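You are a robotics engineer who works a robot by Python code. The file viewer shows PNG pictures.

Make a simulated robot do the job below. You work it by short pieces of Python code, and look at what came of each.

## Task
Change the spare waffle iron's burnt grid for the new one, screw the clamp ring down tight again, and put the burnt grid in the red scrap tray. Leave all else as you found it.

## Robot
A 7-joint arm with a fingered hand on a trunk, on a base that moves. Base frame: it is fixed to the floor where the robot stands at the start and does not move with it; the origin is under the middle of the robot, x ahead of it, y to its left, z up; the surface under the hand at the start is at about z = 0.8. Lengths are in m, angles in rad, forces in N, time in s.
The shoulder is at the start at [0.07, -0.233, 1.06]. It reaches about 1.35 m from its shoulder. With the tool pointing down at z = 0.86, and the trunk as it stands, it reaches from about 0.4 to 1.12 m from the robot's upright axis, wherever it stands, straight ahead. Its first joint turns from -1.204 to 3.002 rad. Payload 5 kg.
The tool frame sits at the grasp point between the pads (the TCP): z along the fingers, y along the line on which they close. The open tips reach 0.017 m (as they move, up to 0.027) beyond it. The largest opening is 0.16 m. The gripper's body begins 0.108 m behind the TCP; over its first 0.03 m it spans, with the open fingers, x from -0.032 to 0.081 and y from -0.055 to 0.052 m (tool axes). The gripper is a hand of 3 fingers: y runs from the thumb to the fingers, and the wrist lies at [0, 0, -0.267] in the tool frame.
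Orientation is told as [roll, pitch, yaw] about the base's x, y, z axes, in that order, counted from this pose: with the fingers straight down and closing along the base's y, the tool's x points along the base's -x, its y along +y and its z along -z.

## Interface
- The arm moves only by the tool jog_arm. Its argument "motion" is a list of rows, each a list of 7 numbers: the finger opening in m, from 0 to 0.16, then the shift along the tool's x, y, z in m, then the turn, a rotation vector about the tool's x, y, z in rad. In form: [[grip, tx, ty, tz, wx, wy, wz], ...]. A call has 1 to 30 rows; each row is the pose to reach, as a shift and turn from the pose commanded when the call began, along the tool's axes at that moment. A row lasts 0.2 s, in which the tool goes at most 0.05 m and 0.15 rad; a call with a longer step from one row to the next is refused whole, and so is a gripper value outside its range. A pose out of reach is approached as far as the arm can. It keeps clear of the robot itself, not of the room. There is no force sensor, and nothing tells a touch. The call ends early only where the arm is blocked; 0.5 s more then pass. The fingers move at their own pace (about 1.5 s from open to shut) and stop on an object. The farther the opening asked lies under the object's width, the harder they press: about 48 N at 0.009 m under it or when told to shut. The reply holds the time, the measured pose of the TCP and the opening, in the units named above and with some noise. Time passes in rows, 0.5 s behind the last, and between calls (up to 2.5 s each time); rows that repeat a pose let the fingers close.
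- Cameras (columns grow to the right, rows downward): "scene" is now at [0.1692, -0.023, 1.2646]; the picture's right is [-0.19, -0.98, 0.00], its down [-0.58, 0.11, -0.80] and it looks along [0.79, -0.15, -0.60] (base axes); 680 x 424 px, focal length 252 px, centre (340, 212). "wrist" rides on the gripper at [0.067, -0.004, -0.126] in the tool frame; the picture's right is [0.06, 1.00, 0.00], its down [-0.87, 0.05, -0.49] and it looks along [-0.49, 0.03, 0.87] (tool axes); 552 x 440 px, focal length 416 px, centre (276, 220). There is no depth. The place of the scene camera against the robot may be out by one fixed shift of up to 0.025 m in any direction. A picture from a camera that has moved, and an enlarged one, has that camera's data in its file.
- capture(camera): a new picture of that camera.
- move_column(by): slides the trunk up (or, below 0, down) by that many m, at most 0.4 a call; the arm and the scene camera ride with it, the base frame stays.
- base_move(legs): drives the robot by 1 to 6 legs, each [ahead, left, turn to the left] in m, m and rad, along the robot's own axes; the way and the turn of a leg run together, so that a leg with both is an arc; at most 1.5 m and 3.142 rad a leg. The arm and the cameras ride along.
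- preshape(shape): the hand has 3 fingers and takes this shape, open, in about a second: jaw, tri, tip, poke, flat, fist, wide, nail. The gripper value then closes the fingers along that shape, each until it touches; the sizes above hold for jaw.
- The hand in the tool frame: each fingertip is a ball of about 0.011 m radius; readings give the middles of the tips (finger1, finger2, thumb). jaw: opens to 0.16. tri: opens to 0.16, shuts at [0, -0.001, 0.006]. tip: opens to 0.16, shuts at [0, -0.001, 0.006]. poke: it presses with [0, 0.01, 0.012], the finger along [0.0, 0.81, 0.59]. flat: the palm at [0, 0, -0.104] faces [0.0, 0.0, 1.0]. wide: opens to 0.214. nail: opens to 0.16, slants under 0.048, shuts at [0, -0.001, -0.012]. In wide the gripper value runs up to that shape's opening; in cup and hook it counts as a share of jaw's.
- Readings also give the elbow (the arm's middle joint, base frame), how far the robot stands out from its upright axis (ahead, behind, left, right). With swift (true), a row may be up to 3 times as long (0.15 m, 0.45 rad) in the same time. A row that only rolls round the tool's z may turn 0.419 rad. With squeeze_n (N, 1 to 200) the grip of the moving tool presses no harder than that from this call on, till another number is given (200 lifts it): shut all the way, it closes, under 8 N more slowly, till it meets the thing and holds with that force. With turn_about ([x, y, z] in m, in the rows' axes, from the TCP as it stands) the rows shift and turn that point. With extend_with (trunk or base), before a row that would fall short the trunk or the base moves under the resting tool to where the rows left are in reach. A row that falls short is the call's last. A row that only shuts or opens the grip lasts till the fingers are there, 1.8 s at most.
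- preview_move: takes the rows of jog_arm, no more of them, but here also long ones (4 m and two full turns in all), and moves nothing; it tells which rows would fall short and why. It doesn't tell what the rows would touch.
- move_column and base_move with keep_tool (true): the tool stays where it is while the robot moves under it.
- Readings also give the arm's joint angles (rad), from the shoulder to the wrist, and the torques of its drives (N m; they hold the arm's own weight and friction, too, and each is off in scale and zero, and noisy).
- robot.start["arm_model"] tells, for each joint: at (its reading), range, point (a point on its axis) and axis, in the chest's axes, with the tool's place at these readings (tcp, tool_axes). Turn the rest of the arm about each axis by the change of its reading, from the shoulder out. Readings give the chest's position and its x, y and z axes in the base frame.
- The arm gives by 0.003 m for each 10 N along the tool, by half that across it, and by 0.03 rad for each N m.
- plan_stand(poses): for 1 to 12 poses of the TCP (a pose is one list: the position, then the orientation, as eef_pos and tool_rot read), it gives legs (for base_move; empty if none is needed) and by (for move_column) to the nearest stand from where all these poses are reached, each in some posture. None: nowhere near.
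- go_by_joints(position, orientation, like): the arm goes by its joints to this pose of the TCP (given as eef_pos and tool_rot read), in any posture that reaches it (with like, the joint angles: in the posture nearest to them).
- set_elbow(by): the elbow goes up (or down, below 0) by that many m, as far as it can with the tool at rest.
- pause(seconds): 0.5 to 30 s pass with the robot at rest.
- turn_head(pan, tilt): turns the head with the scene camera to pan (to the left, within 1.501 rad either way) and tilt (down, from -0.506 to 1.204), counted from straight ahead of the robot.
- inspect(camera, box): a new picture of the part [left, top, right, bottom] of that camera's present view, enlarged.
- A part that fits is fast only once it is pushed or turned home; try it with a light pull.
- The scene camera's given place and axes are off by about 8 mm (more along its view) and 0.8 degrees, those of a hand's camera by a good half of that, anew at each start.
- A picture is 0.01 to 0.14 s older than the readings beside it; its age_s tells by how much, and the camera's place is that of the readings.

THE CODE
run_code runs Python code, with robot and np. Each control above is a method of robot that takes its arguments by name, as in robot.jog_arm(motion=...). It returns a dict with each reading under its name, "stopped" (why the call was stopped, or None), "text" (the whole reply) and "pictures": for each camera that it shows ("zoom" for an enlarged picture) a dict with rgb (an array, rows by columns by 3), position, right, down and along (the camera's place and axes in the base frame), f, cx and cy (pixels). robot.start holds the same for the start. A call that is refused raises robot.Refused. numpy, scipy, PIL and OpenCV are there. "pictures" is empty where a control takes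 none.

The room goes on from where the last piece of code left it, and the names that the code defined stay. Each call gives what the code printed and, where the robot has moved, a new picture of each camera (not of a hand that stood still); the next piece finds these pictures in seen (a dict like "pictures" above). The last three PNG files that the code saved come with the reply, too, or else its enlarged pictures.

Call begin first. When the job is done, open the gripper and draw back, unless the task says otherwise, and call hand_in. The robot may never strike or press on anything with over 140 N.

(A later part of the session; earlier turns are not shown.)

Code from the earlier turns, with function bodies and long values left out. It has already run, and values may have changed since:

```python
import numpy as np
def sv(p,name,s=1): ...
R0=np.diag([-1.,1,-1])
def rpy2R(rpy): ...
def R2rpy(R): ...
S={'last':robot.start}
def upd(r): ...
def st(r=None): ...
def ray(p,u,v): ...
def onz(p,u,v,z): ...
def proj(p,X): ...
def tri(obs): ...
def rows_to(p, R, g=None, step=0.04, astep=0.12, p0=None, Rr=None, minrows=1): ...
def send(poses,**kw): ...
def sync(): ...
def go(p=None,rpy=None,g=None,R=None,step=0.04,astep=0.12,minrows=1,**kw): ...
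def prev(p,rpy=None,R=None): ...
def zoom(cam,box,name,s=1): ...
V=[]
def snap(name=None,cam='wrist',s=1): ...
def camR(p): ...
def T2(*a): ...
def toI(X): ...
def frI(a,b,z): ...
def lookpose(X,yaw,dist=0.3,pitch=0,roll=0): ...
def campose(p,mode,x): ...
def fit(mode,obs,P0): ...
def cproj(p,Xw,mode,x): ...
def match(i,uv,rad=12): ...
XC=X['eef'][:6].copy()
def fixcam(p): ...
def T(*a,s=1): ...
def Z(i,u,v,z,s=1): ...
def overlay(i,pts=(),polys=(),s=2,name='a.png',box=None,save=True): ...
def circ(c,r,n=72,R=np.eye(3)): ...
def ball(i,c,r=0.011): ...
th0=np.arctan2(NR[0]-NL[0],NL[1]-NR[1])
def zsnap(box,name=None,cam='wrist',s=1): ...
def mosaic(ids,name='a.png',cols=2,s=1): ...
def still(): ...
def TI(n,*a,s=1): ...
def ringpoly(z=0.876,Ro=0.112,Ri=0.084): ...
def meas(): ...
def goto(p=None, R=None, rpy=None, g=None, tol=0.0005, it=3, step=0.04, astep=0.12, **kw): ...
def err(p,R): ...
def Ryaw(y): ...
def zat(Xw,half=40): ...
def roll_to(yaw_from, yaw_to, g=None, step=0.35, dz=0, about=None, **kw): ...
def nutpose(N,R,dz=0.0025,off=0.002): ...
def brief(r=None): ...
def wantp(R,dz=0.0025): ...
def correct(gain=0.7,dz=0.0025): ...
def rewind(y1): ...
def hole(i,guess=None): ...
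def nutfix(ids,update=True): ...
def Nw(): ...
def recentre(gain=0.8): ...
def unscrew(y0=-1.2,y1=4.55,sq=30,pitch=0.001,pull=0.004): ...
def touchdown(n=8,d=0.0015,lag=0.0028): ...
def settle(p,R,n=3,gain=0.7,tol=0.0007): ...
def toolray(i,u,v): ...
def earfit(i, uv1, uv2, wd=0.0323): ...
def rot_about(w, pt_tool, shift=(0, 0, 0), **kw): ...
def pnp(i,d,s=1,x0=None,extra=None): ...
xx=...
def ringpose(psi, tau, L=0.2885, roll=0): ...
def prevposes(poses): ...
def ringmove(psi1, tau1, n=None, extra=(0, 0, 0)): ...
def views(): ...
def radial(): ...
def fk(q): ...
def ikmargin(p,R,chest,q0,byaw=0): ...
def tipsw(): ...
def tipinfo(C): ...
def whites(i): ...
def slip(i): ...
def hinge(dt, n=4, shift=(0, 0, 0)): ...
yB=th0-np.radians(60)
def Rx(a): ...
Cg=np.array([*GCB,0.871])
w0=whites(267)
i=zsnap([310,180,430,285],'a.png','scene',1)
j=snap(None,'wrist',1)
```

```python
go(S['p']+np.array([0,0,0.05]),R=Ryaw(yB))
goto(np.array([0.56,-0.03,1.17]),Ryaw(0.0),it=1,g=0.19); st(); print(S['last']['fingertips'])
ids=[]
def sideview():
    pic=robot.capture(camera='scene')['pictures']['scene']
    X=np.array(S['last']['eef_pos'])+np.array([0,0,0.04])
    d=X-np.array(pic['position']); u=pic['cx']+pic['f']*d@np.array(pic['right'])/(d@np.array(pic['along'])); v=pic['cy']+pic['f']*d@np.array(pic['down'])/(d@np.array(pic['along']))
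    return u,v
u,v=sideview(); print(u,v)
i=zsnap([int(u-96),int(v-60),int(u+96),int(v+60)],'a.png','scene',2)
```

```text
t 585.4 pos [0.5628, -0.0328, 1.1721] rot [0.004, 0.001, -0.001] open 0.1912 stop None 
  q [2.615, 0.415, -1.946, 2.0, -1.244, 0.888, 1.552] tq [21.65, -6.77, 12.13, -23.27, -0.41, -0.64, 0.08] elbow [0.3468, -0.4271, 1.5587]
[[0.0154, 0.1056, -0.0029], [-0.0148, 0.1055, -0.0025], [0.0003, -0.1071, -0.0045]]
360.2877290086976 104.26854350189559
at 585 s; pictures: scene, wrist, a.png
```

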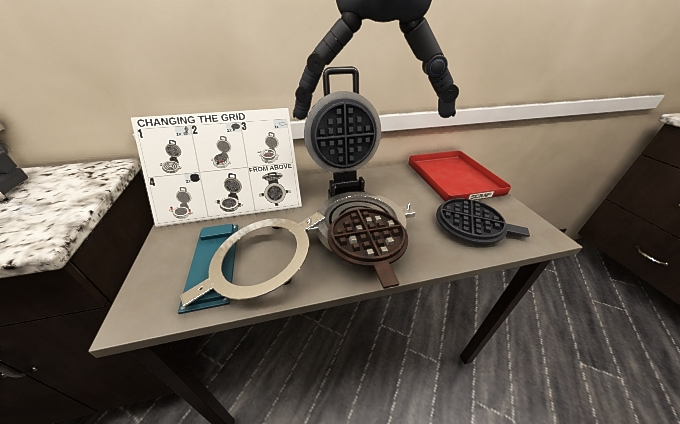

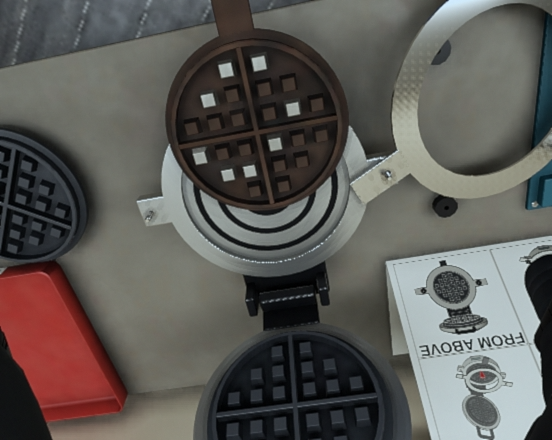

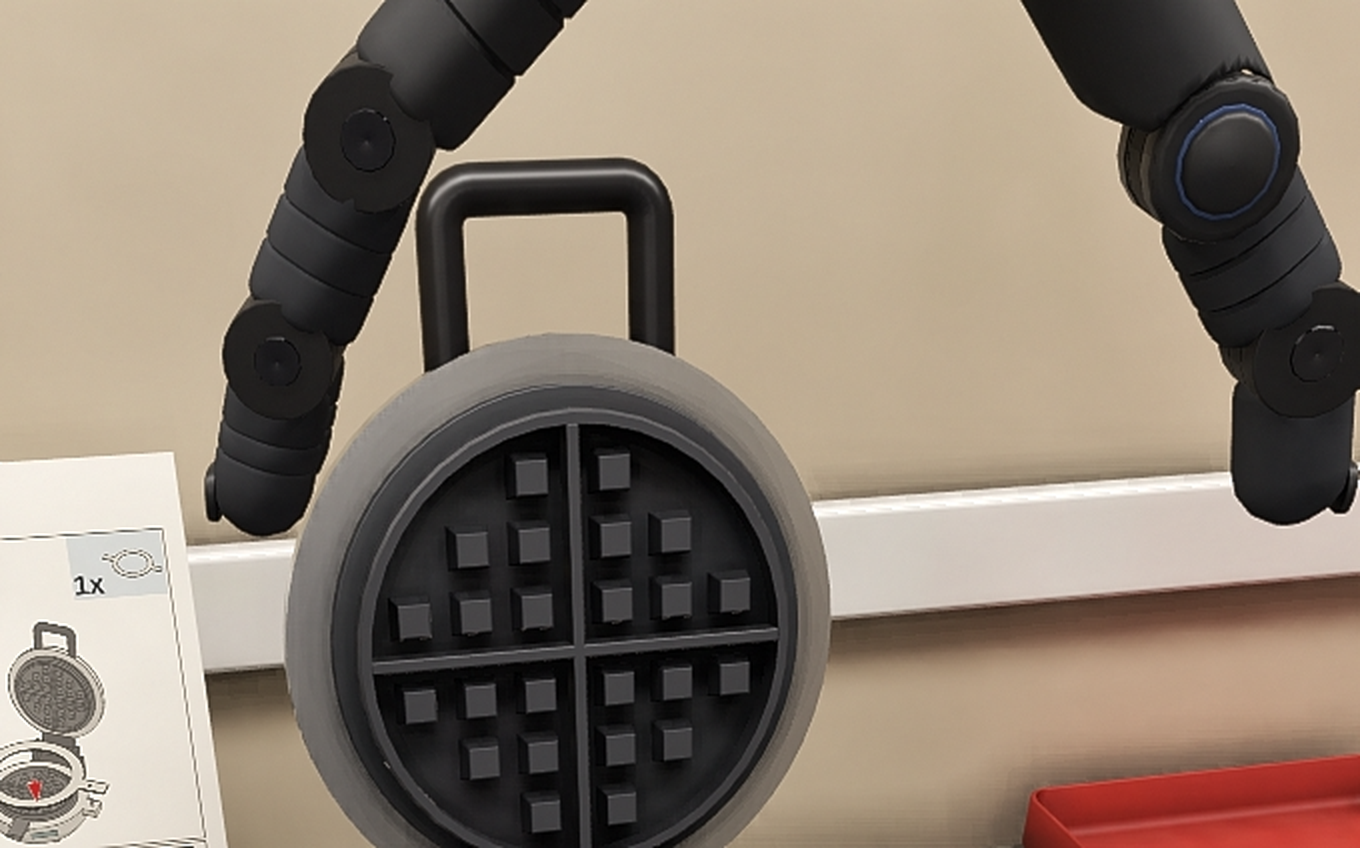

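```python
import cv2
from PIL import Image
def rectify(pic,p,R,x0,y0,y1,z0,z1,ppm=5000):
    ys=np.arange(y0,y1,1/ppm); zs=np.arange(z0,z1,1/ppm)
    Y,Zz=np.meshgrid(ys,zs)
    P=p+np.stack([np.full_like(Y,x0),Y,Zz],-1)@R.T
    d=P-np.array(pic['position']); w=d@np.array(pic['along'])
    u=pic['cx']+pic['f']*(d@np.array(pic['right']))/w; v=pic['cy']+pic['f']*(d@np.array(pic['down']))/w
    im=cv2.remap(np.ascontiguousarray(pic['rgb']).astype(np.uint8),u.astype(np.float32),v.astype(np.float32),cv2.INTER_LINEAR)
    im=(255*(im/255.)**0.6).astype(np.uint8)
    for y in np.arange(np.ceil(y0*100)/100,y1,0.01): cv2.line(im,(int((y-y0)*ppm),0),(int((y-y0)*ppm),im.shape[0]),(255,255,0),1)
    for z in np.arange(np.ceil(z0*100)/100,z1,0.01): cv2.line(im,(0,int((z-z0)*ppm)),(im.shape[1],int((z-z0)*ppm)),(255,255,0),1)
    return im
p,R=np.array(S['last']['eef_pos']),rpy2R(S['last']['tool_rot'])
pic=robot.inspect(camera='scene',box=[270,30,480,160])['pictures']['zoom']
a=rectify(pic,p,R,0.0,-0.14,-0.05,-0.09,0.03,6000); b=rectify(pic,p,R,0.015,0.05,0.14,-0.09,0.03,6000)
Image.fromarray(np.hstack([a,b])).save('a.png')
```

```text
at 585 s; pictures: a.png
```

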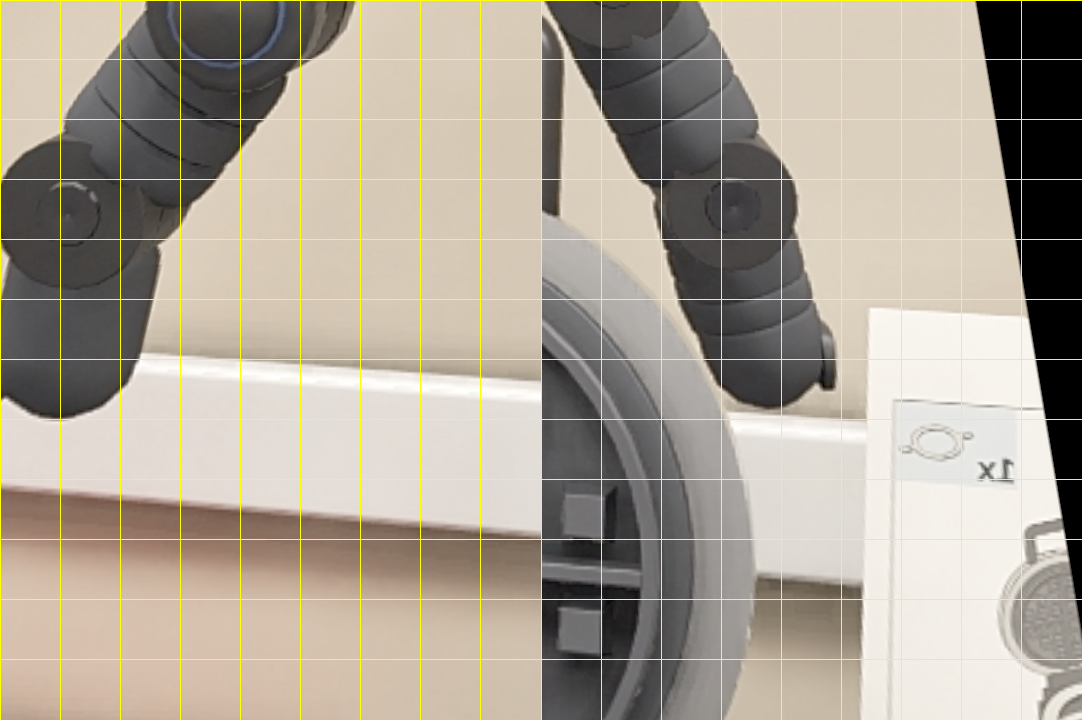

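```python
goto(np.array([0.62,-0.05,1.02]),Ryaw(th0),it=2,g=0.205); brief()
j=snap(None,'wrist',1); print(j)
C1=np.array([0.6884,-0.0385,0.8667])
overlay(j,polys=[circ(C1,0.0963),circ(C1,0.117),circ(C1,0.122)],s=3,name='a.png')
```

```text
t 588.0 pos [0.6177, -0.0504, 1.0212] rot [0.004, 0.0, 0.244] op 0.2064 q7 1.353 tq [26.46, -5.57, 14.65, -19.28, -0.22, -0.94, 0.04] 
274
Traceback (most recent call last):
  File "code11", line 9, in overlay
    p=fixcam(V[i]) if V[i]['cam']=='wrist' else fixs(V[i])
      ~~~~~~^^^^^^
  File "code11", line 4, in fixcam
    o,Rc=campose(p,'eef',XC); q=dict(p); q['position']=o; q['right'],q['down'],q['along']=Rc.T; return q
         ~~~~~~~^^^^^^^^^^^^
  File "code9", line 26, in campose
    Rn=R0.T@camR(w0); on=np.array([0.067,-0.004,-0.126])
            ~~~~^^^^
  File "code6", line 2, in camR
    def camR(p): return np.array([p['right'],p['down'],p['along']]).T
                                  ~^^^^^^^^^
TypeError: list indices must be integers or slices, not str
at 588 s; pictures: scene, wrist
```

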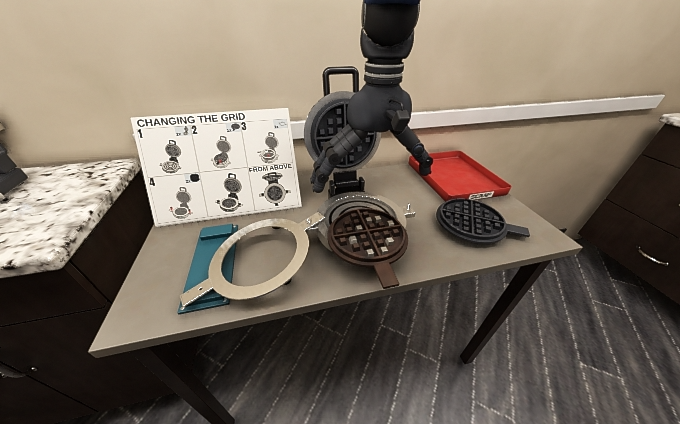

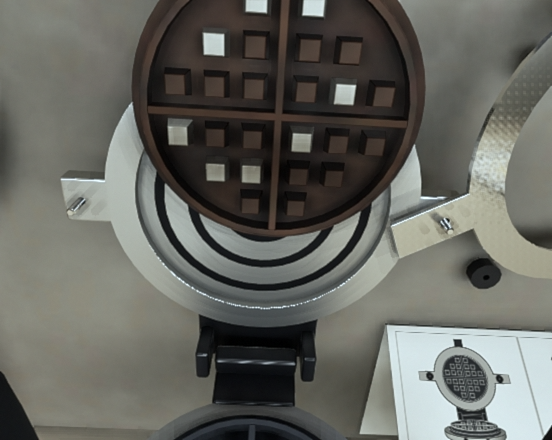

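```python
import types,builtins,dis
used={}
def names(co):
    s={x.argval for x in dis.get_instructions(co) if x.opname=='LOAD_GLOBAL'}
    for c in co.co_consts:
        if isinstance(c,types.CodeType): s|=names(c)
    return s
for n_,f_ in list(globals().items()):
    if isinstance(f_,types.FunctionType) and f_.__code__.co_filename.startswith('code'):
        for g_ in names(f_.__code__):
            if g_ in globals() and not callable(globals()[g_]) and not isinstance(globals()[g_],types.ModuleType): used.setdefault(g_,[]).append(n_)
for k_,v_ in used.items(): print(k_,type(globals()[k_]).__name__,v_[:6])
w0=robot.start['pictures']['wrist']
print(R0, XC)
print(TI('ctr',(258,549,378),(259,576,360),s=2))
```

```text
R0 ndarray ['rpy2R', 'R2rpy', 'campose']
S dict ['upd', 'st', 'rows_to', 'send', 'sync', 'go']
robot Robot ['send', 'prev', 'zoom', 'snap', 'zsnap', 'still']
V list ['snap', 'T2', 'fit', 'match', 'T', 'Z']
C0 ndarray ['toI', 'frI']
th0 float64 ['toI', 'frI']
w0 list ['campose']
XC ndarray ['fixcam']
NUT dict ['wantp', 'rewind', 'unscrew', 'hole', 'nutfix', 'Nw']
AB ndarray ['wantp', 'rewind', 'unscrew', 'recentre']
RM dict ['pnp']
PIV ndarray ['ringpose']
aax ndarray ['ringpose', 'radial']
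bax ndarray ['ringpose', 'radial', 'hinge']
RS dict ['ringmove', 'radial']
qa ndarray ['fk']
AX ndarray ['fk']
PT ndarray ['fk']
AM dict ['fk']
RG ndarray ['ikmargin']
ref ndarray ['slip']
GB ndarray ['hinge']
[[-1.  0.  0.]
 [ 0.  1.  0.]
 [ 0.  0. -1.]] [ 0.00063651 -0.00432201 -0.00694639  0.0112716  -0.00448668  0.00028112]
ctr [ 0.612  -0.0555  0.8884] I: [-0.0802  0.0021  0.8884] 0.3
[ 0.612  -0.0555  0.8884]
at 588 s; pictures: none, as the robot has not moved
```

```python
g_=Z(274,278,116,0.8877); print(g_,toI(g_))
GCB=g_[:2].copy()
overlay(274,polys=[circ(C1,0.0963),circ(C1,0.117),circ(np.array([*GCB,0.8752]),0.095),circ(np.array([*GCB,0.8877]),0.088)],s=3,name='a.png',box=[40,0,510,340])
```

```text
[ 0.61258254 -0.05051931  0.8877    ] [-0.07843543  0.00677301  0.8877    ]
at 588 s; pictures: a.png
```

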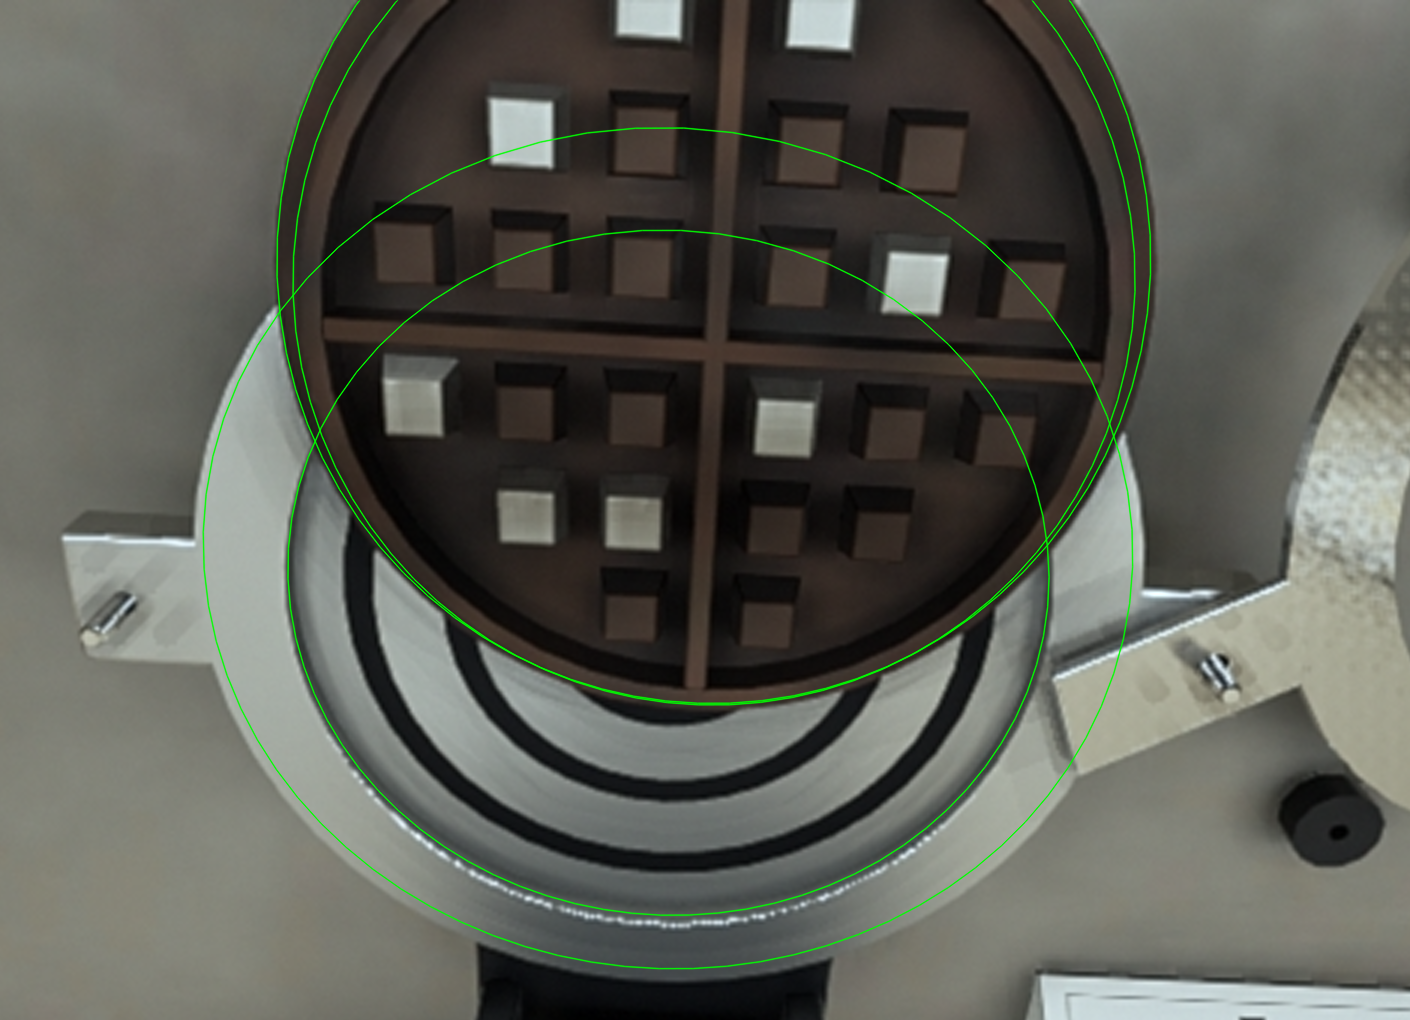

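```python
RB=Ryaw(yB)
goto(np.array([*GCB,0.90]),RB,it=2,g=0.205); brief()
goto(np.array([*GCB,0.8635]),RB,it=2,g=0.205,step=0.012); brief(); tipinfo(np.array([*GCB,0.871]))
ydir=RB[:,1].copy(); ydir[2]=0
go(S['p']-ydir*0.025,step=0.003); brief(); tipinfo(np.array([*GCB,0.871]))
go(S['p']+ydir*0.007,step=0.004); brief()
k_=snap(None,'wrist'); print(k_)
go(S['p']+np.array([0,0,0.05])); 
goto(np.array([*frI(-0.10,0,0)[:2],0.95]),Ryaw(th0),it=2); brief()
k_=snap('a.png','wrist',2); print(k_)
```

```text
t 590.7 pos [0.614, -0.0509, 0.9007] rot [0.001, -0.005, -0.797] op 0.2064 q7 2.456 tq [28.24, -6.81, 15.74, -15.23, -0.18, -0.75, -0.04] 
t 592.4 pos [0.613, -0.0513, 0.8633] rot [-0.003, 0.003, -0.805] op 0.2065 q7 2.47 tq [29.39, -6.27, 14.51, -12.29, -0.17, -0.69, -0.04] 
   tips z [0.8727 0.8721 0.8741] r [0.1135 0.1137 0.1146] tool y [0.1128, 0.1127, -0.1144]
t 594.7 pos [0.5939, -0.0664, 0.8635] rot [-0.001, 0.003, -0.805] op 0.2066 q7 2.487 tq [27.22, -7.57, 13.72, -10.07, -0.93, -0.23, -0.02] 
   tips z [0.8724 0.8725 0.8741] r [0.0913 0.0894 0.1389] tool y [0.1142, 0.1127, -0.1144]
t 595.5 pos [0.5989, -0.0614, 0.8634] rot [-0.001, 0.003, -0.805] op 0.2065 q7 2.484 tq [29.12, -6.68, 14.49, -11.94, -0.27, -0.77, -0.1] 
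275
t 599.4 pos [0.5923, -0.0619, 0.9508] rot [-0.003, 0.001, 0.243] op 0.2065 q7 1.431 tq [26.5, -6.07, 14.59, -16.19, -0.23, -0.78, -0.04] 
276
at 599 s; pictures: scene, wrist, a.png
```

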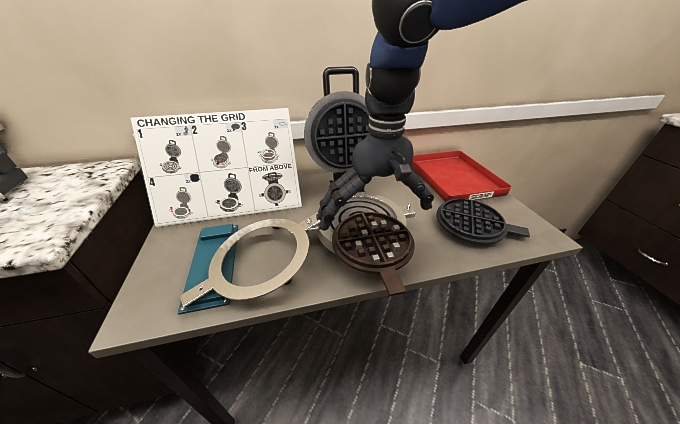

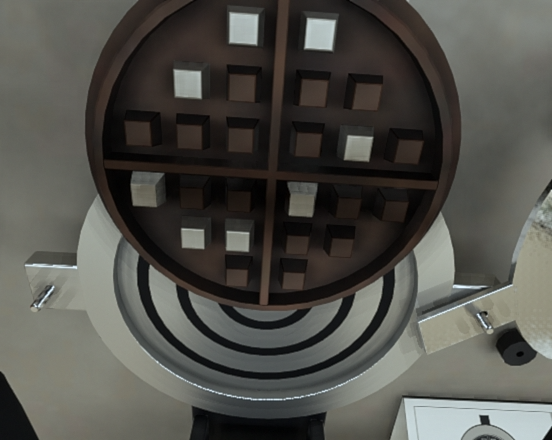

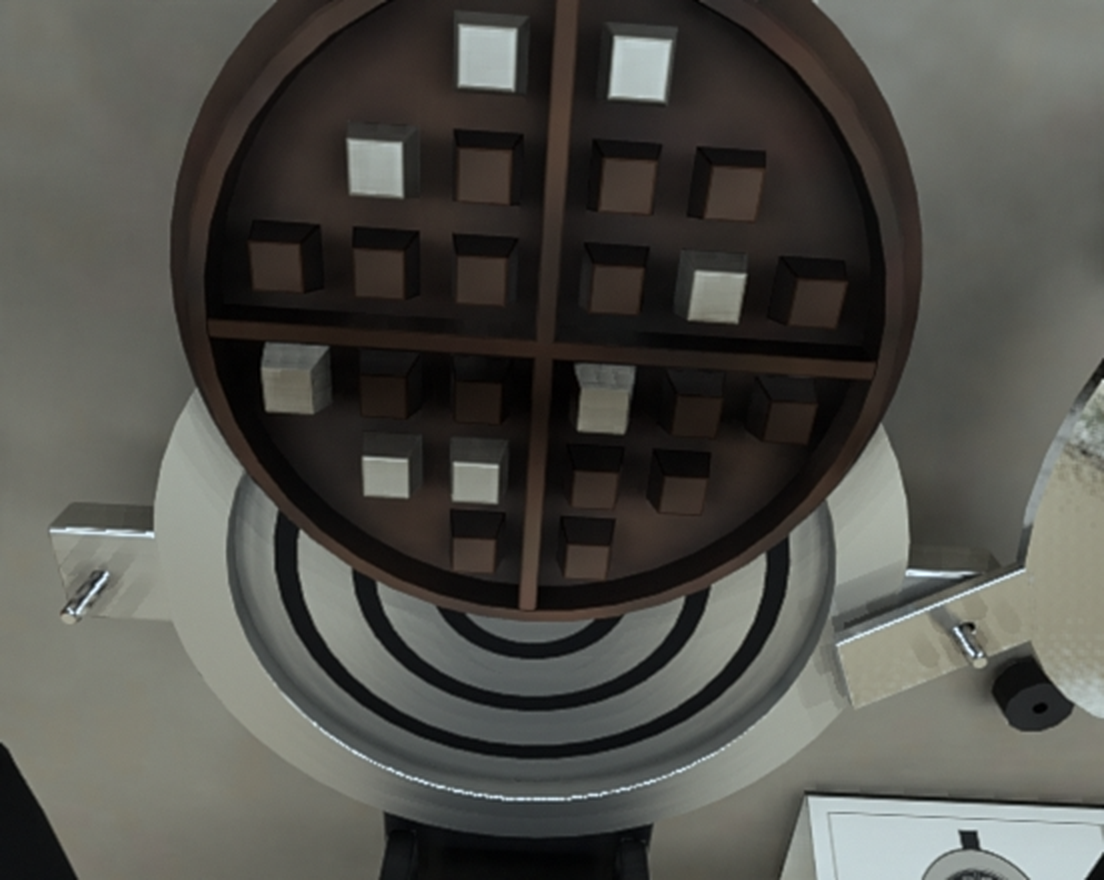

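```python
g_=Z(276,545,350,0.8877,2); print(g_,toI(g_))
GCB=g_[:2].copy()
l_=Z(276,877,370,0.8877,2); r_=Z(276,210,328,0.8877,2); print(toI(l_),toI(r_),np.arctan2(*(l_-r_)[[1,0]])-np.pi/2)
for px in [(1022,530),(1035,470),(1060,410),(1100,365)]: print(toI(Z(276,*px,0.865,2)))
for eps in [0,0.05,0.08,0.12]:
    Rr=Ryaw(th0+eps); P_=np.array([*GCB,0.86])+np.array([[0.015,0.100,0],[-0.015,0.100,0],[0,-0.101,0]])@Rr.T
    print(eps,np.round(np.linalg.norm(P_[:,:2]-C1[:2],axis=1),4))
```

```text
[ 0.59865971 -0.06208906  0.8877    ] [-0.0947604  -0.00105001  0.8877    ]
[-0.09420363  0.08284192  0.8877    ] [-0.09579418 -0.08401013  0.8877    ] 0.2369477795505608
[-0.03345307  0.15125577  0.865     ]
[-0.05513959  0.14803934  0.865     ]
[-0.07535104  0.14851528  0.865     ]
[-0.08985571  0.15477264  0.865     ]
0 [0.1464 0.1259 0.1379]
0.05 [0.1495 0.1296 0.1344]
0.08 [0.1513 0.1317 0.1323]
0.12 [0.1537 0.1345 0.1295]
at 599 s; pictures: none, as the robot has not moved
```

```python
RB=Ryaw(th0+0.08)
Cg=np.array([*GCB,0.871])
goto(np.array([*GCB,0.895]),RB,it=2,g=0.214,squeeze_n=45); brief()
goto(np.array([*GCB,0.859]),RB,it=3,g=0.214,step=0.012); brief(); tipinfo(Cg)
k0=snap(None,'wrist'); print(k0,whites(k0))
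go(g=0.200,minrows=2); brief(); tipinfo(Cg)
go(g=0.170,minrows=5); brief(); tipinfo(Cg); print(S['last']['fingertips'])
k1=snap(None,'wrist'); print(k1,whites(k1))
zsnap([310,185,440,295],'a.png','scene',1)
```

```text
t 600.7 pos [0.6002, -0.0615, 0.8953] rot [-0.001, 0.003, 0.333] op 0.2122 q7 1.346 tq [28.54, -7.17, 14.6, -14.23, -0.33, -0.63, -0.16] 
t 602.8 pos [0.5991, -0.0621, 0.8606] rot [0.003, 0.005, 0.326] op 0.2122 q7 1.361 tq [28.62, -6.67, 14.85, -13.03, -0.1, -0.63, -0.11] 
   tips z [0.8719 0.8731 0.8751] r [0.1183 0.1203 0.1197] tool y [0.1176, 0.1195, -0.1195]
277 [(139.1, 121.3)]
t 603.9 pos [0.5991, -0.062, 0.8605] rot [0.003, 0.005, 0.326] op 0.1988 q7 1.361 tq [29.44, -6.86, 15.03, -12.23, -0.2, -0.64, 0.04] 
   tips z [0.8676 0.868  0.8684] r [0.1116 0.1112 0.1126] tool y [0.1108, 0.1102, -0.1125]
t 605.5 pos [0.5995, -0.0625, 0.8613] rot [-0.002, 0.004, 0.327] op 0.1908 q7 1.361 tq [27.38, -7.44, 13.76, -10.33, 0.01, -0.44, -0.11] 
   tips z [0.8626 0.8646 0.8642] r [0.103  0.1038 0.1049] tool y [0.1026, 0.1034, -0.1042]
[[0.0153, 0.1026, -0.0014], [-0.0143, 0.1034, -0.0036], [0.0007, -0.1042, -0.0027]]
278 [(140.9, 118.7), (61.8, 289.1)]
at 606 s; pictures: scene, wrist, a.png
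```

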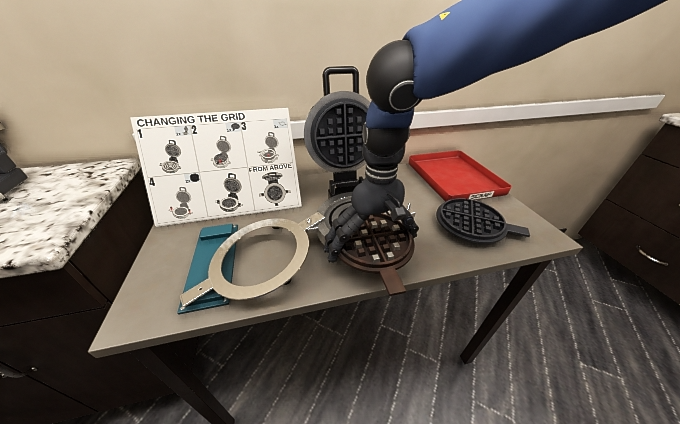

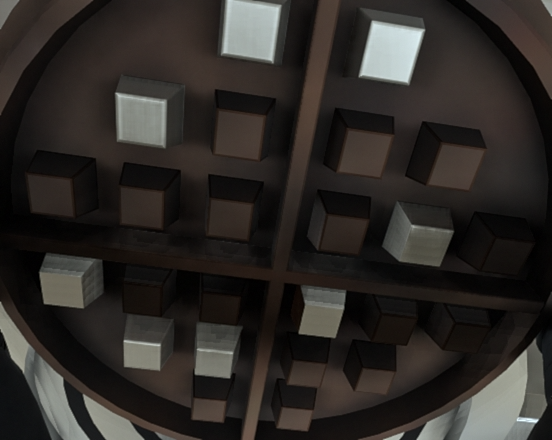

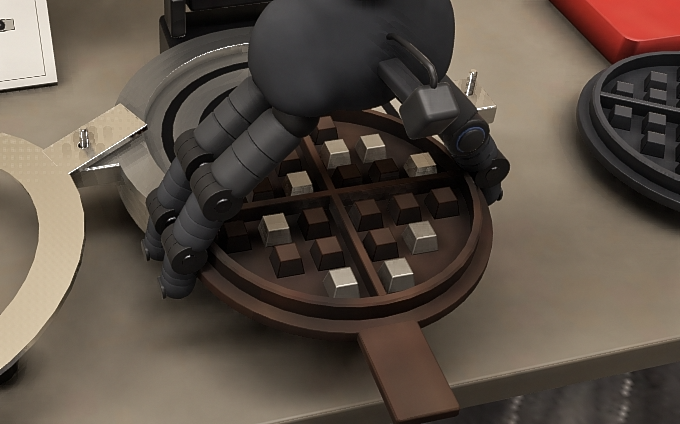

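```python
def flow(i0,i1,pts,h=40,sr=40):
    A=cv2.cvtColor(np.ascontiguousarray(V[i0]['rgb']).astype(np.uint8),cv2.COLOR_RGB2GRAY).astype(np.float32)
    B=cv2.cvtColor(np.ascontiguousarray(V[i1]['rgb']).astype(np.uint8),cv2.COLOR_RGB2GRAY).astype(np.float32)
    A=cv2.GaussianBlur(np.log(A+10),(0,0),1); B=cv2.GaussianBlur(np.log(B+10),(0,0),1)
    out=[]
    for (u,v) in pts:
        t=A[v-h:v+h,u-h:u+h]; y0=max(0,v-h-sr); x0=max(0,u-h-sr)
        r=cv2.matchTemplate(B[y0:v+h+sr,x0:u+h+sr],t,cv2.TM_CCOEFF_NORMED)
        _,m,_,l=cv2.minMaxLoc(r); out.append((l[0]+x0-(u-h),l[1]+y0-(v-h),round(m,2)))
    return out
FP=[(145,115),(390,70),(275,275),(150,335),(415,235)]
go(S['p']+np.array([0,0,0.012]),step=0.003); brief(); print(S['last']['fingertips'])
k2=snap(None,'wrist'); print(k2,flow(278,k2,FP))
upd(robot.pause(seconds=2)); brief()
k3=snap(None,'wrist'); print(k3,flow(278,k3,FP))
zsnap([310,185,440,295],'a.png','scene',1)
```

```text
t 606.9 pos [0.5998, -0.063, 0.8728] rot [-0.014, 0.002, 0.328] op 0.1812 q7 1.361 tq [29.66, -6.47, 14.59, -12.05, -0.29, -0.48, 0.05] 
[[0.0155, 0.1, -0.0009], [-0.0146, 0.0994, -0.0016], [-0.0006, -0.1031, -0.0038]]
280 [(6, -25, 0.93), (-14, -16, 0.98), (-10, -22, 0.93), (-5, -25, 0.97), (-13, -16, 0.93)]
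t 608.9 pos [0.5999, -0.063, 0.8729] rot [-0.016, 0.002, 0.328] op 0.1811 q7 1.361 tq [28.49, -5.06, 14.29, -13.99, -0.46, -0.47, 0.06] 
281 [(6, -25, 0.93), (-14, -16, 0.98), (-10, -22, 0.93), (-5, -26, 0.97), (-13, -16, 0.93)]
at 609 s; pictures: scene, wrist, a.png
```

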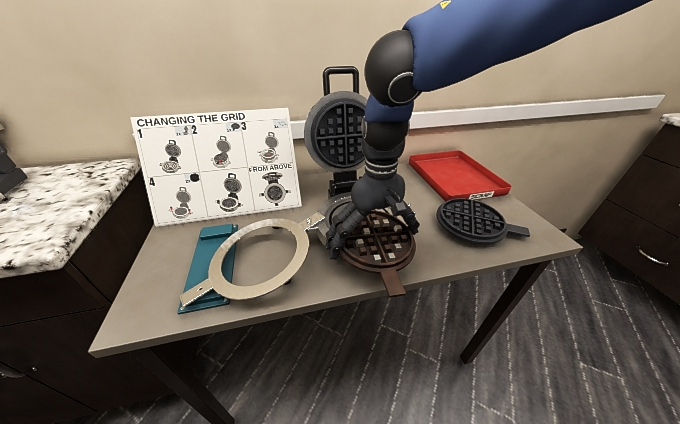

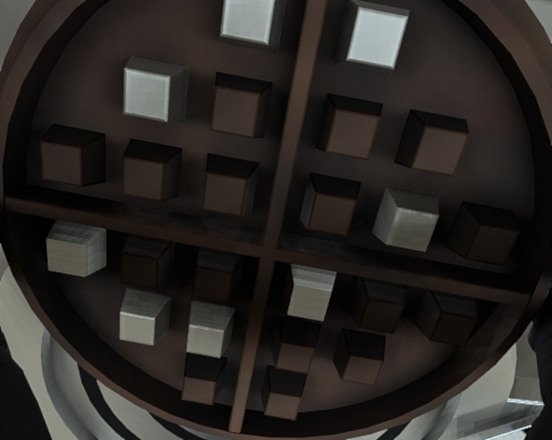

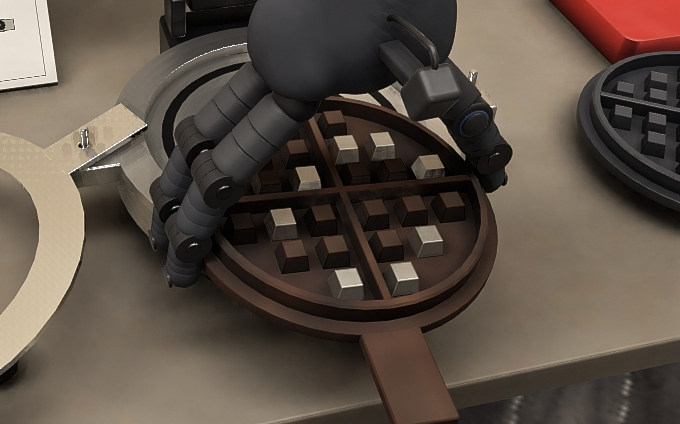

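```python
from scipy.optimize import least_squares
from scipy.spatial.transform import Rotation as Rot_
px276=[(486,57),(641,68),(377,166),(714,293),(290,388),(603,412),(386,478),(475,484)]
def Rz(a): c,s=np.cos(a),np.sin(a); return np.array([[c,-s,0],[s,c,0],[0,0,1]])
WM=np.array([(Z(276,u_,v_,0.8872,2)-np.array([*GCB,0.8877]))@Rz(0.237) for u_,v_ in px276]); print(np.round(WM,4))
def projc(c,X):
    d=np.atleast_2d(X)-np.array(c['position']); w=d@np.array(c['along'])
    return np.stack([c['cx']+c['f']*(d@np.array(c['right']))/w,c['cy']+c['f']*(d@np.array(c['down']))/w],-1)
def gpose(i,px,M,x0,s=1):
    c=fixcam(V[i]); px=np.array(px,float)/s
    f=lambda x:(projc(c,x[:3]+M@Rot_.from_euler('xyz',x[3:]).as_matrix().T)-px).ravel()
    r=least_squares(f,x0); return r.x,np.sqrt(np.mean(r.fun**2))
x0_=np.array([*GCB,0.8877,0,0,0.237])
for i_,px in [(278,[(248,30),(388,50),(141,118),(414,243),(68,290),(321,319),(144,353),(216,361)]),(281,[(247,12),(374,36),(148,94),(404,226),(73,260),(309,300),(141,327),(208,340)])]:
    x,e=gpose(i_,px,WM,x0_); print(i_,np.round(x,4),e,toI(x[:3]))
print(tipsw())
zsnap([318,228,368,268],'a.png','scene',1); zsnap([385,205,435,245],'b.png','scene',1)
```

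```text
[[-0.0657 -0.0165 -0.0005]
 [-0.0657  0.0165 -0.0005]
 [-0.0417 -0.0404 -0.0005]
 [-0.0173  0.0398 -0.0005]
 [ 0.0151 -0.0648 -0.0005]
 [ 0.0165  0.0161 -0.0005]
 [ 0.0406 -0.0409 -0.0005]
 [ 0.0409 -0.0167 -0.0005]]
278 [ 0.6002 -0.0614  0.8877 -0.0064 -0.0015  0.2464] 2.3670779615214235 [-9.30795520e-02 -7.45407932e-04  8.87651214e-01]
281 [ 0.5987 -0.0651  0.8915  0.0479 -0.0539  0.2279] 1.945443029542069 [-0.09544272 -0.0039709   0.89148655]
[[ 0.55300949  0.0266766   0.87223095]
 [ 0.58169576  0.03581642  0.87288026]
 [ 0.63366819 -0.16033674  0.87834783]]
at 609 s; pictures: a.png, b.png
```

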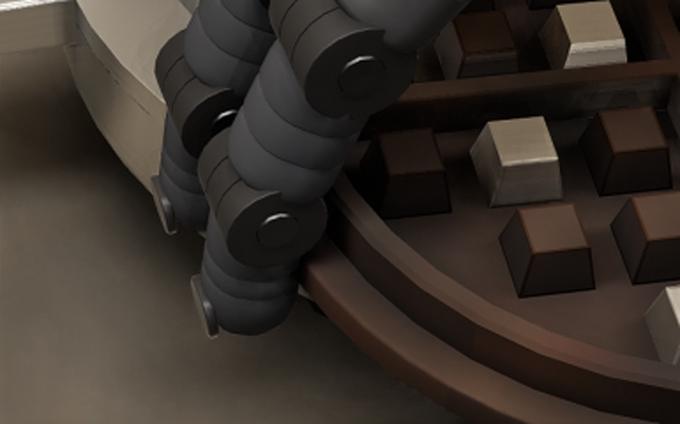

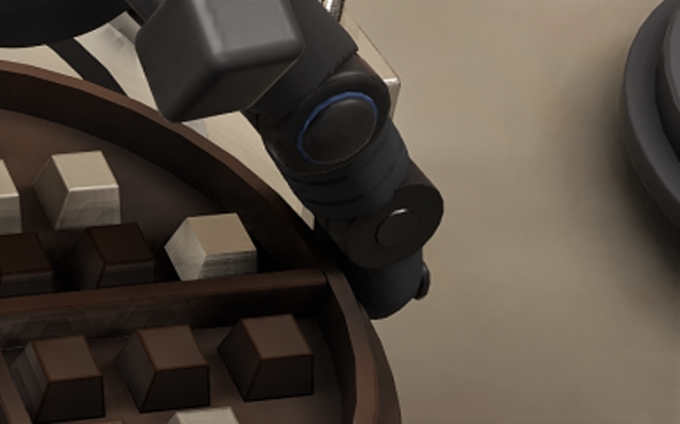

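```python
rot_about(-0.035*np.array([np.cos(0.33),np.sin(0.33),0]),np.array([0,-0.103,0]),astep=0.01); brief()
go(g=0.214,minrows=4); brief()
goto(np.array([*GCB,0.90]),RB,it=1,g=0.214,step=0.01); brief()
k_=snap('a.png','wrist',2); print(k_)
```

```text
t 610.1 pos [0.6, -0.0636, 0.8699] rot [-0.055, 0.003, 0.326] op 0.1807 q7 1.374 tq [27.9, -6.25, 11.88, -11.52, -0.57, -0.37, 0.07] 
t 611.9 pos [0.5993, -0.0647, 0.8694] rot [-0.035, 0.002, 0.326] op 0.2132 q7 1.368 tq [29.37, -6.97, 12.97, -12.99, -0.44, -0.65, -0.05] 
t 613.1 pos [0.6003, -0.0611, 0.899] rot [-0.004, -0.001, 0.329] op 0.2132 q7 1.353 tq [28.01, -7.49, 12.94, -14.55, -0.35, -0.68, -0.04] 
285
at 613 s; pictures: scene, wrist, a.png
```

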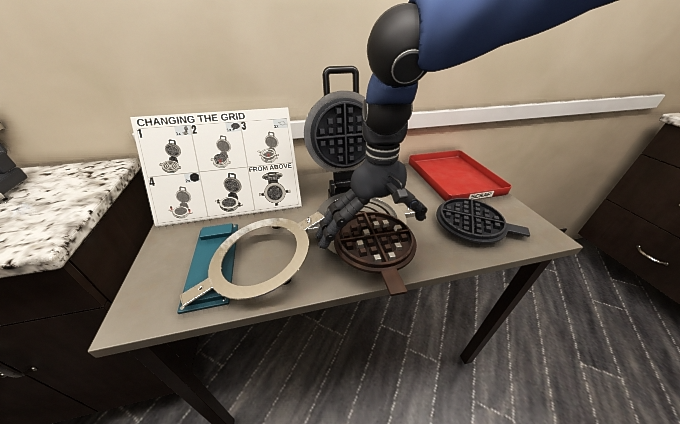

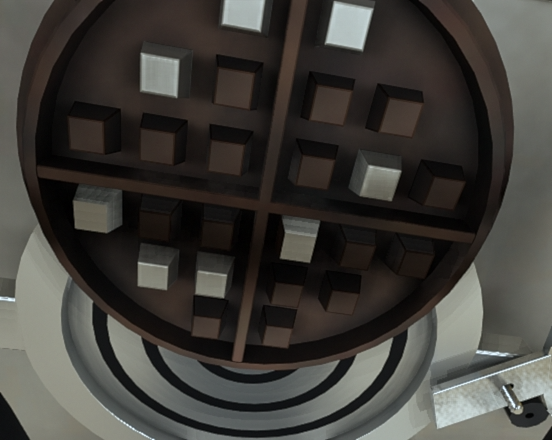

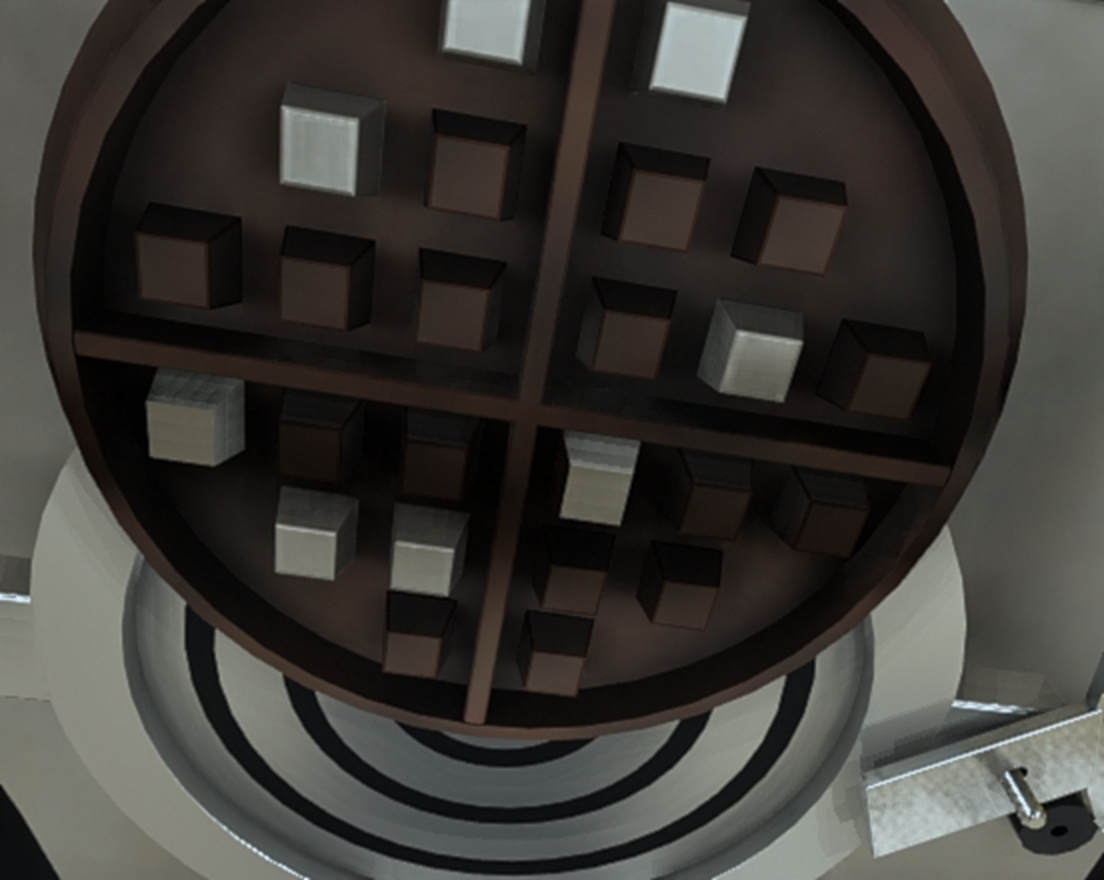

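```python
OFS=[0.0165,0.0407,0.0652]
SM=np.array([[sx*OFS[i_],sy*OFS[j_],-0.0005] for sx in(-1,1) for sy in(-1,1) for i_,j_ in[(0,0),(0,1),(1,0),(1,1),(0,2),(2,0)]])
def gR(x): return Rot_.from_euler('xyz',x[3:]).as_matrix()
def gray(i): 
    A=cv2.cvtColor(np.ascontiguousarray(V[i]['rgb']).astype(np.uint8),cv2.COLOR_RGB2GRAY).astype(np.float32); return cv2.GaussianBlur(np.log(A+10),(0,0),0.8)
def track(i0,x0,i1,guess=None,sr=24,hm=0.0085):
    """warp patches of picture i0 (grid pose x0) into i1 with the guessed pose, match, fit; returns pose"""
    c0,c1=fixcam(V[i0]),fixcam(V[i1]); A,B=gray(i0),gray(i1); x=np.array(x0 if guess is None else guess,float)
    sq=np.array([[-1,-1,0],[1,-1,0],[1,1,0],[-1,1,0]])*0.05
    for it,sr_ in enumerate([sr,8,4]):
        H=cv2.getPerspectiveTransform(projc(c0,x0[:3]+sq@gR(x0).T).astype(np.float32),projc(c1,x[:3]+sq@gR(x).T).astype(np.float32))
        Aw=cv2.warpPerspective(A,H,B.shape[::-1],borderValue=0); Mk=cv2.warpPerspective(np.ones_like(A),H,B.shape[::-1],borderValue=0)
        P=x[:3]+SM@gR(x).T; uv=projc(c1,P); M=[];px=[]
        for m,(u,v),X in zip(SM,uv,P):
            h=int(c1['f']*hm/((X-c1['position'])@c1['along']))+2; ui,vi=int(round(u)),int(round(v))
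            if min(ui,vi)<h+2 or ui>B.shape[1]-h-2 or vi>B.shape[0]-h-2 or Mk[vi-h:vi+h,ui-h:ui+h].min()<0.99: continue
            y0=max(0,vi-h-sr_); xx0=max(0,ui-h-sr_)
            r=cv2.matchTemplate(B[y0:vi+h+sr_,xx0:ui+h+sr_],Aw[vi-h:vi+h,ui-h:ui+h],cv2.TM_CCOEFF_NORMED)
            _,mx,_,l=cv2.minMaxLoc(r)
            if mx<0.6 or l[0] in(0,r.shape[1]-1) or l[1] in(0,r.shape[0]-1): continue
            f=lambda a,b,c:0.5*(a-c)/(a-2*b+c)
            du=f(*r[l[1],l[0]-1:l[0]+2]); dv=f(*r[l[1]-1:l[1]+2,l[0]])
            M.append(m); px.append((u+l[0]+du+xx0-(ui-h),v+l[1]+dv+y0-(vi-h)))
        M=np.array(M);px=np.array(px)
        r=least_squares(lambda x:(projc(c1,x[:3]+M@gR(x).T)-px).ravel(),x,loss='soft_l1',f_scale=0.5); x=r.x
    return x,len(M),round(float(np.median(np.abs(r.fun))),2)
def depth(x):
    """tips in the grid's frame: depth of the ball centre under the flange's top, and radius"""
    L=(tipsw()-x[:3])@gR(x); return np.round((-0.0121-L[:,2])*1000,1),np.round(np.linalg.norm(L[:,:2],axis=1)*1000,1)
xB,e=gpose(285,[(696,53),(319,149),(747,365),(181,434),(594,494),(305,553),(421,567)],SM[:0].reshape(0,3) if 0 else WM[1:],x0_,s=2); print(np.round(xB,4),e,toI(xB[:3]))
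GCB=xB[:2].copy(); xB[2:5]=[0.8877,0,0]
g_=Z(285,526,411,0.8877,2); print(g_); xB[:2]=g_[:2]; GCB=g_[:2].copy()
RB2=RB@Rx(0.012)
print((RB2@np.array([0,0.1,0]))[2])
goto(np.array([*GCB,0.8635]),RB2,it=3,g=0.214,step=0.012); brief(); print(depth(xB))
go(g=0.200,minrows=2,squeeze_n=30); brief(); print(depth(xB))
go(g=0.180,minrows=5); brief(); print(S['last']['fingertips'])
k1=snap(None,'wrist'); x1,n_,e=track(285,xB,k1); print(k1,np.round(x1,4),n_,e,depth(x1))
```

```text
[ 0.5999 -0.0667  0.8874 -0.0207  0.01    0.22  ] 1.1358790511832861 [-0.09464009 -0.00580274  0.88739606]
[ 0.59941189 -0.06679517  0.8877    ]
-0.0011999712002073596
t 615.3 pos [0.5988, -0.0672, 0.8642] rot [-0.012, -0.001, 0.32] op 0.2132 q7 1.368 tq [28.77, -7.66, 14.07, -13.63, -0.42, -0.62, -0.01] 
(array([ 1.2,  1.5, -6.1]), array([118.7, 118. , 119.5]))
t 616.6 pos [0.5988, -0.0673, 0.8641] rot [-0.012, -0.001, 0.32] op 0.2025 q7 1.368 tq [28.33, -6.55, 14.22, -13.42, -0.25, -0.72, -0.19] 
(array([6.1, 5.1, 1.4]), array([111.9, 111.4, 110.6]))
t 618.2 pos [0.5989, -0.0671, 0.8647] rot [-0.012, -0.001, 0.321] op 0.1938 q7 1.368 tq [26.99, -5.77, 11.78, -11.16, -1.9, -0.61, 0.08] 
[[0.0151, 0.103, -0.0024], [-0.016, 0.1038, -0.0034], [0.0001, -0.1024, -0.0032]]
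286 [ 0.5997 -0.066   0.8878  0.0026  0.0017  0.2197] 18 0.21 (array([10.2,  9.1,  6.3]), array([103.4, 104. , 103.3]))
at 618 s; pictures: scene, wrist
```

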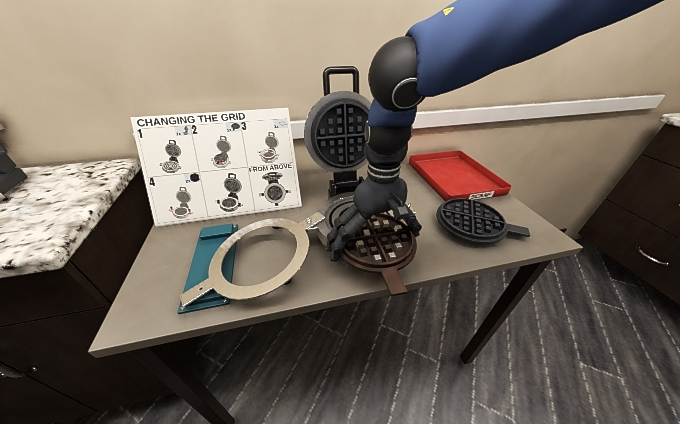

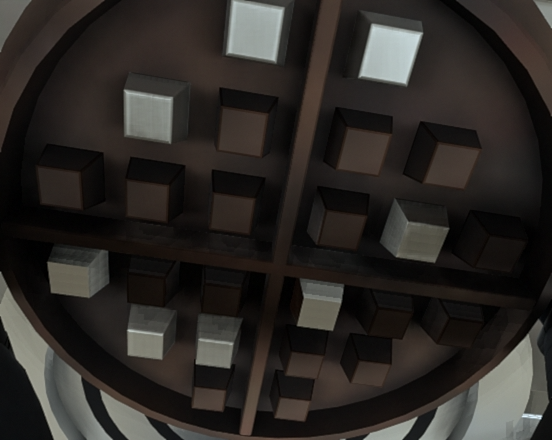

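```python
def liftcheck(n,dz=0.003,ref=None,stop=2.0):
    global kk,xx
    for _ in range(n):
        go(S['p']+np.array([0,0,dz])); k=snap(None,'wrist'); xn,n_,e=track(kk,xx,k,guess=xx+np.array([0,0,dz/2,0,0,0])); kk,xx=k,xn
        d=depth(xx); r=S['last']; print(k,'z',r['eef_pos'][2],'op',r['opening'],np.round(xx,4),n_,e,d,r['joint torques'][3:6])
        if d[0].min()<stop: break
kk,xx=286,x1
liftcheck(5)
zsnap([310,185,440,295],'a.png','scene',1)
```

```text
287 z 0.866 op 0.1931 [ 0.5997 -0.0675  0.8885  0.0019  0.0029  0.2186] 23 0.03 (array([9.5, 8.5, 5.8]), array([103.7, 105. , 103. ])) [-13.66, -1.02, -0.67]
288 z 0.869 op 0.1921 [ 0.5997 -0.0695  0.8894  0.0156 -0.0274  0.214 ] 23 0.11 (array([9.2, 8.1, 2.3]), array([103.4, 104.6, 102.1])) [-14.14, -0.36, -0.63]
289 z 0.8738 op 0.1897 [ 0.5985 -0.0706  0.8908  0.041  -0.0513  0.2069] 23 0.12 (array([ 8.1,  9.4, -3.9]), array([102.7, 103.9, 101.1])) [-14.98, -0.54, -0.51]
at 620 s; pictures: scene, wrist, a.png
```

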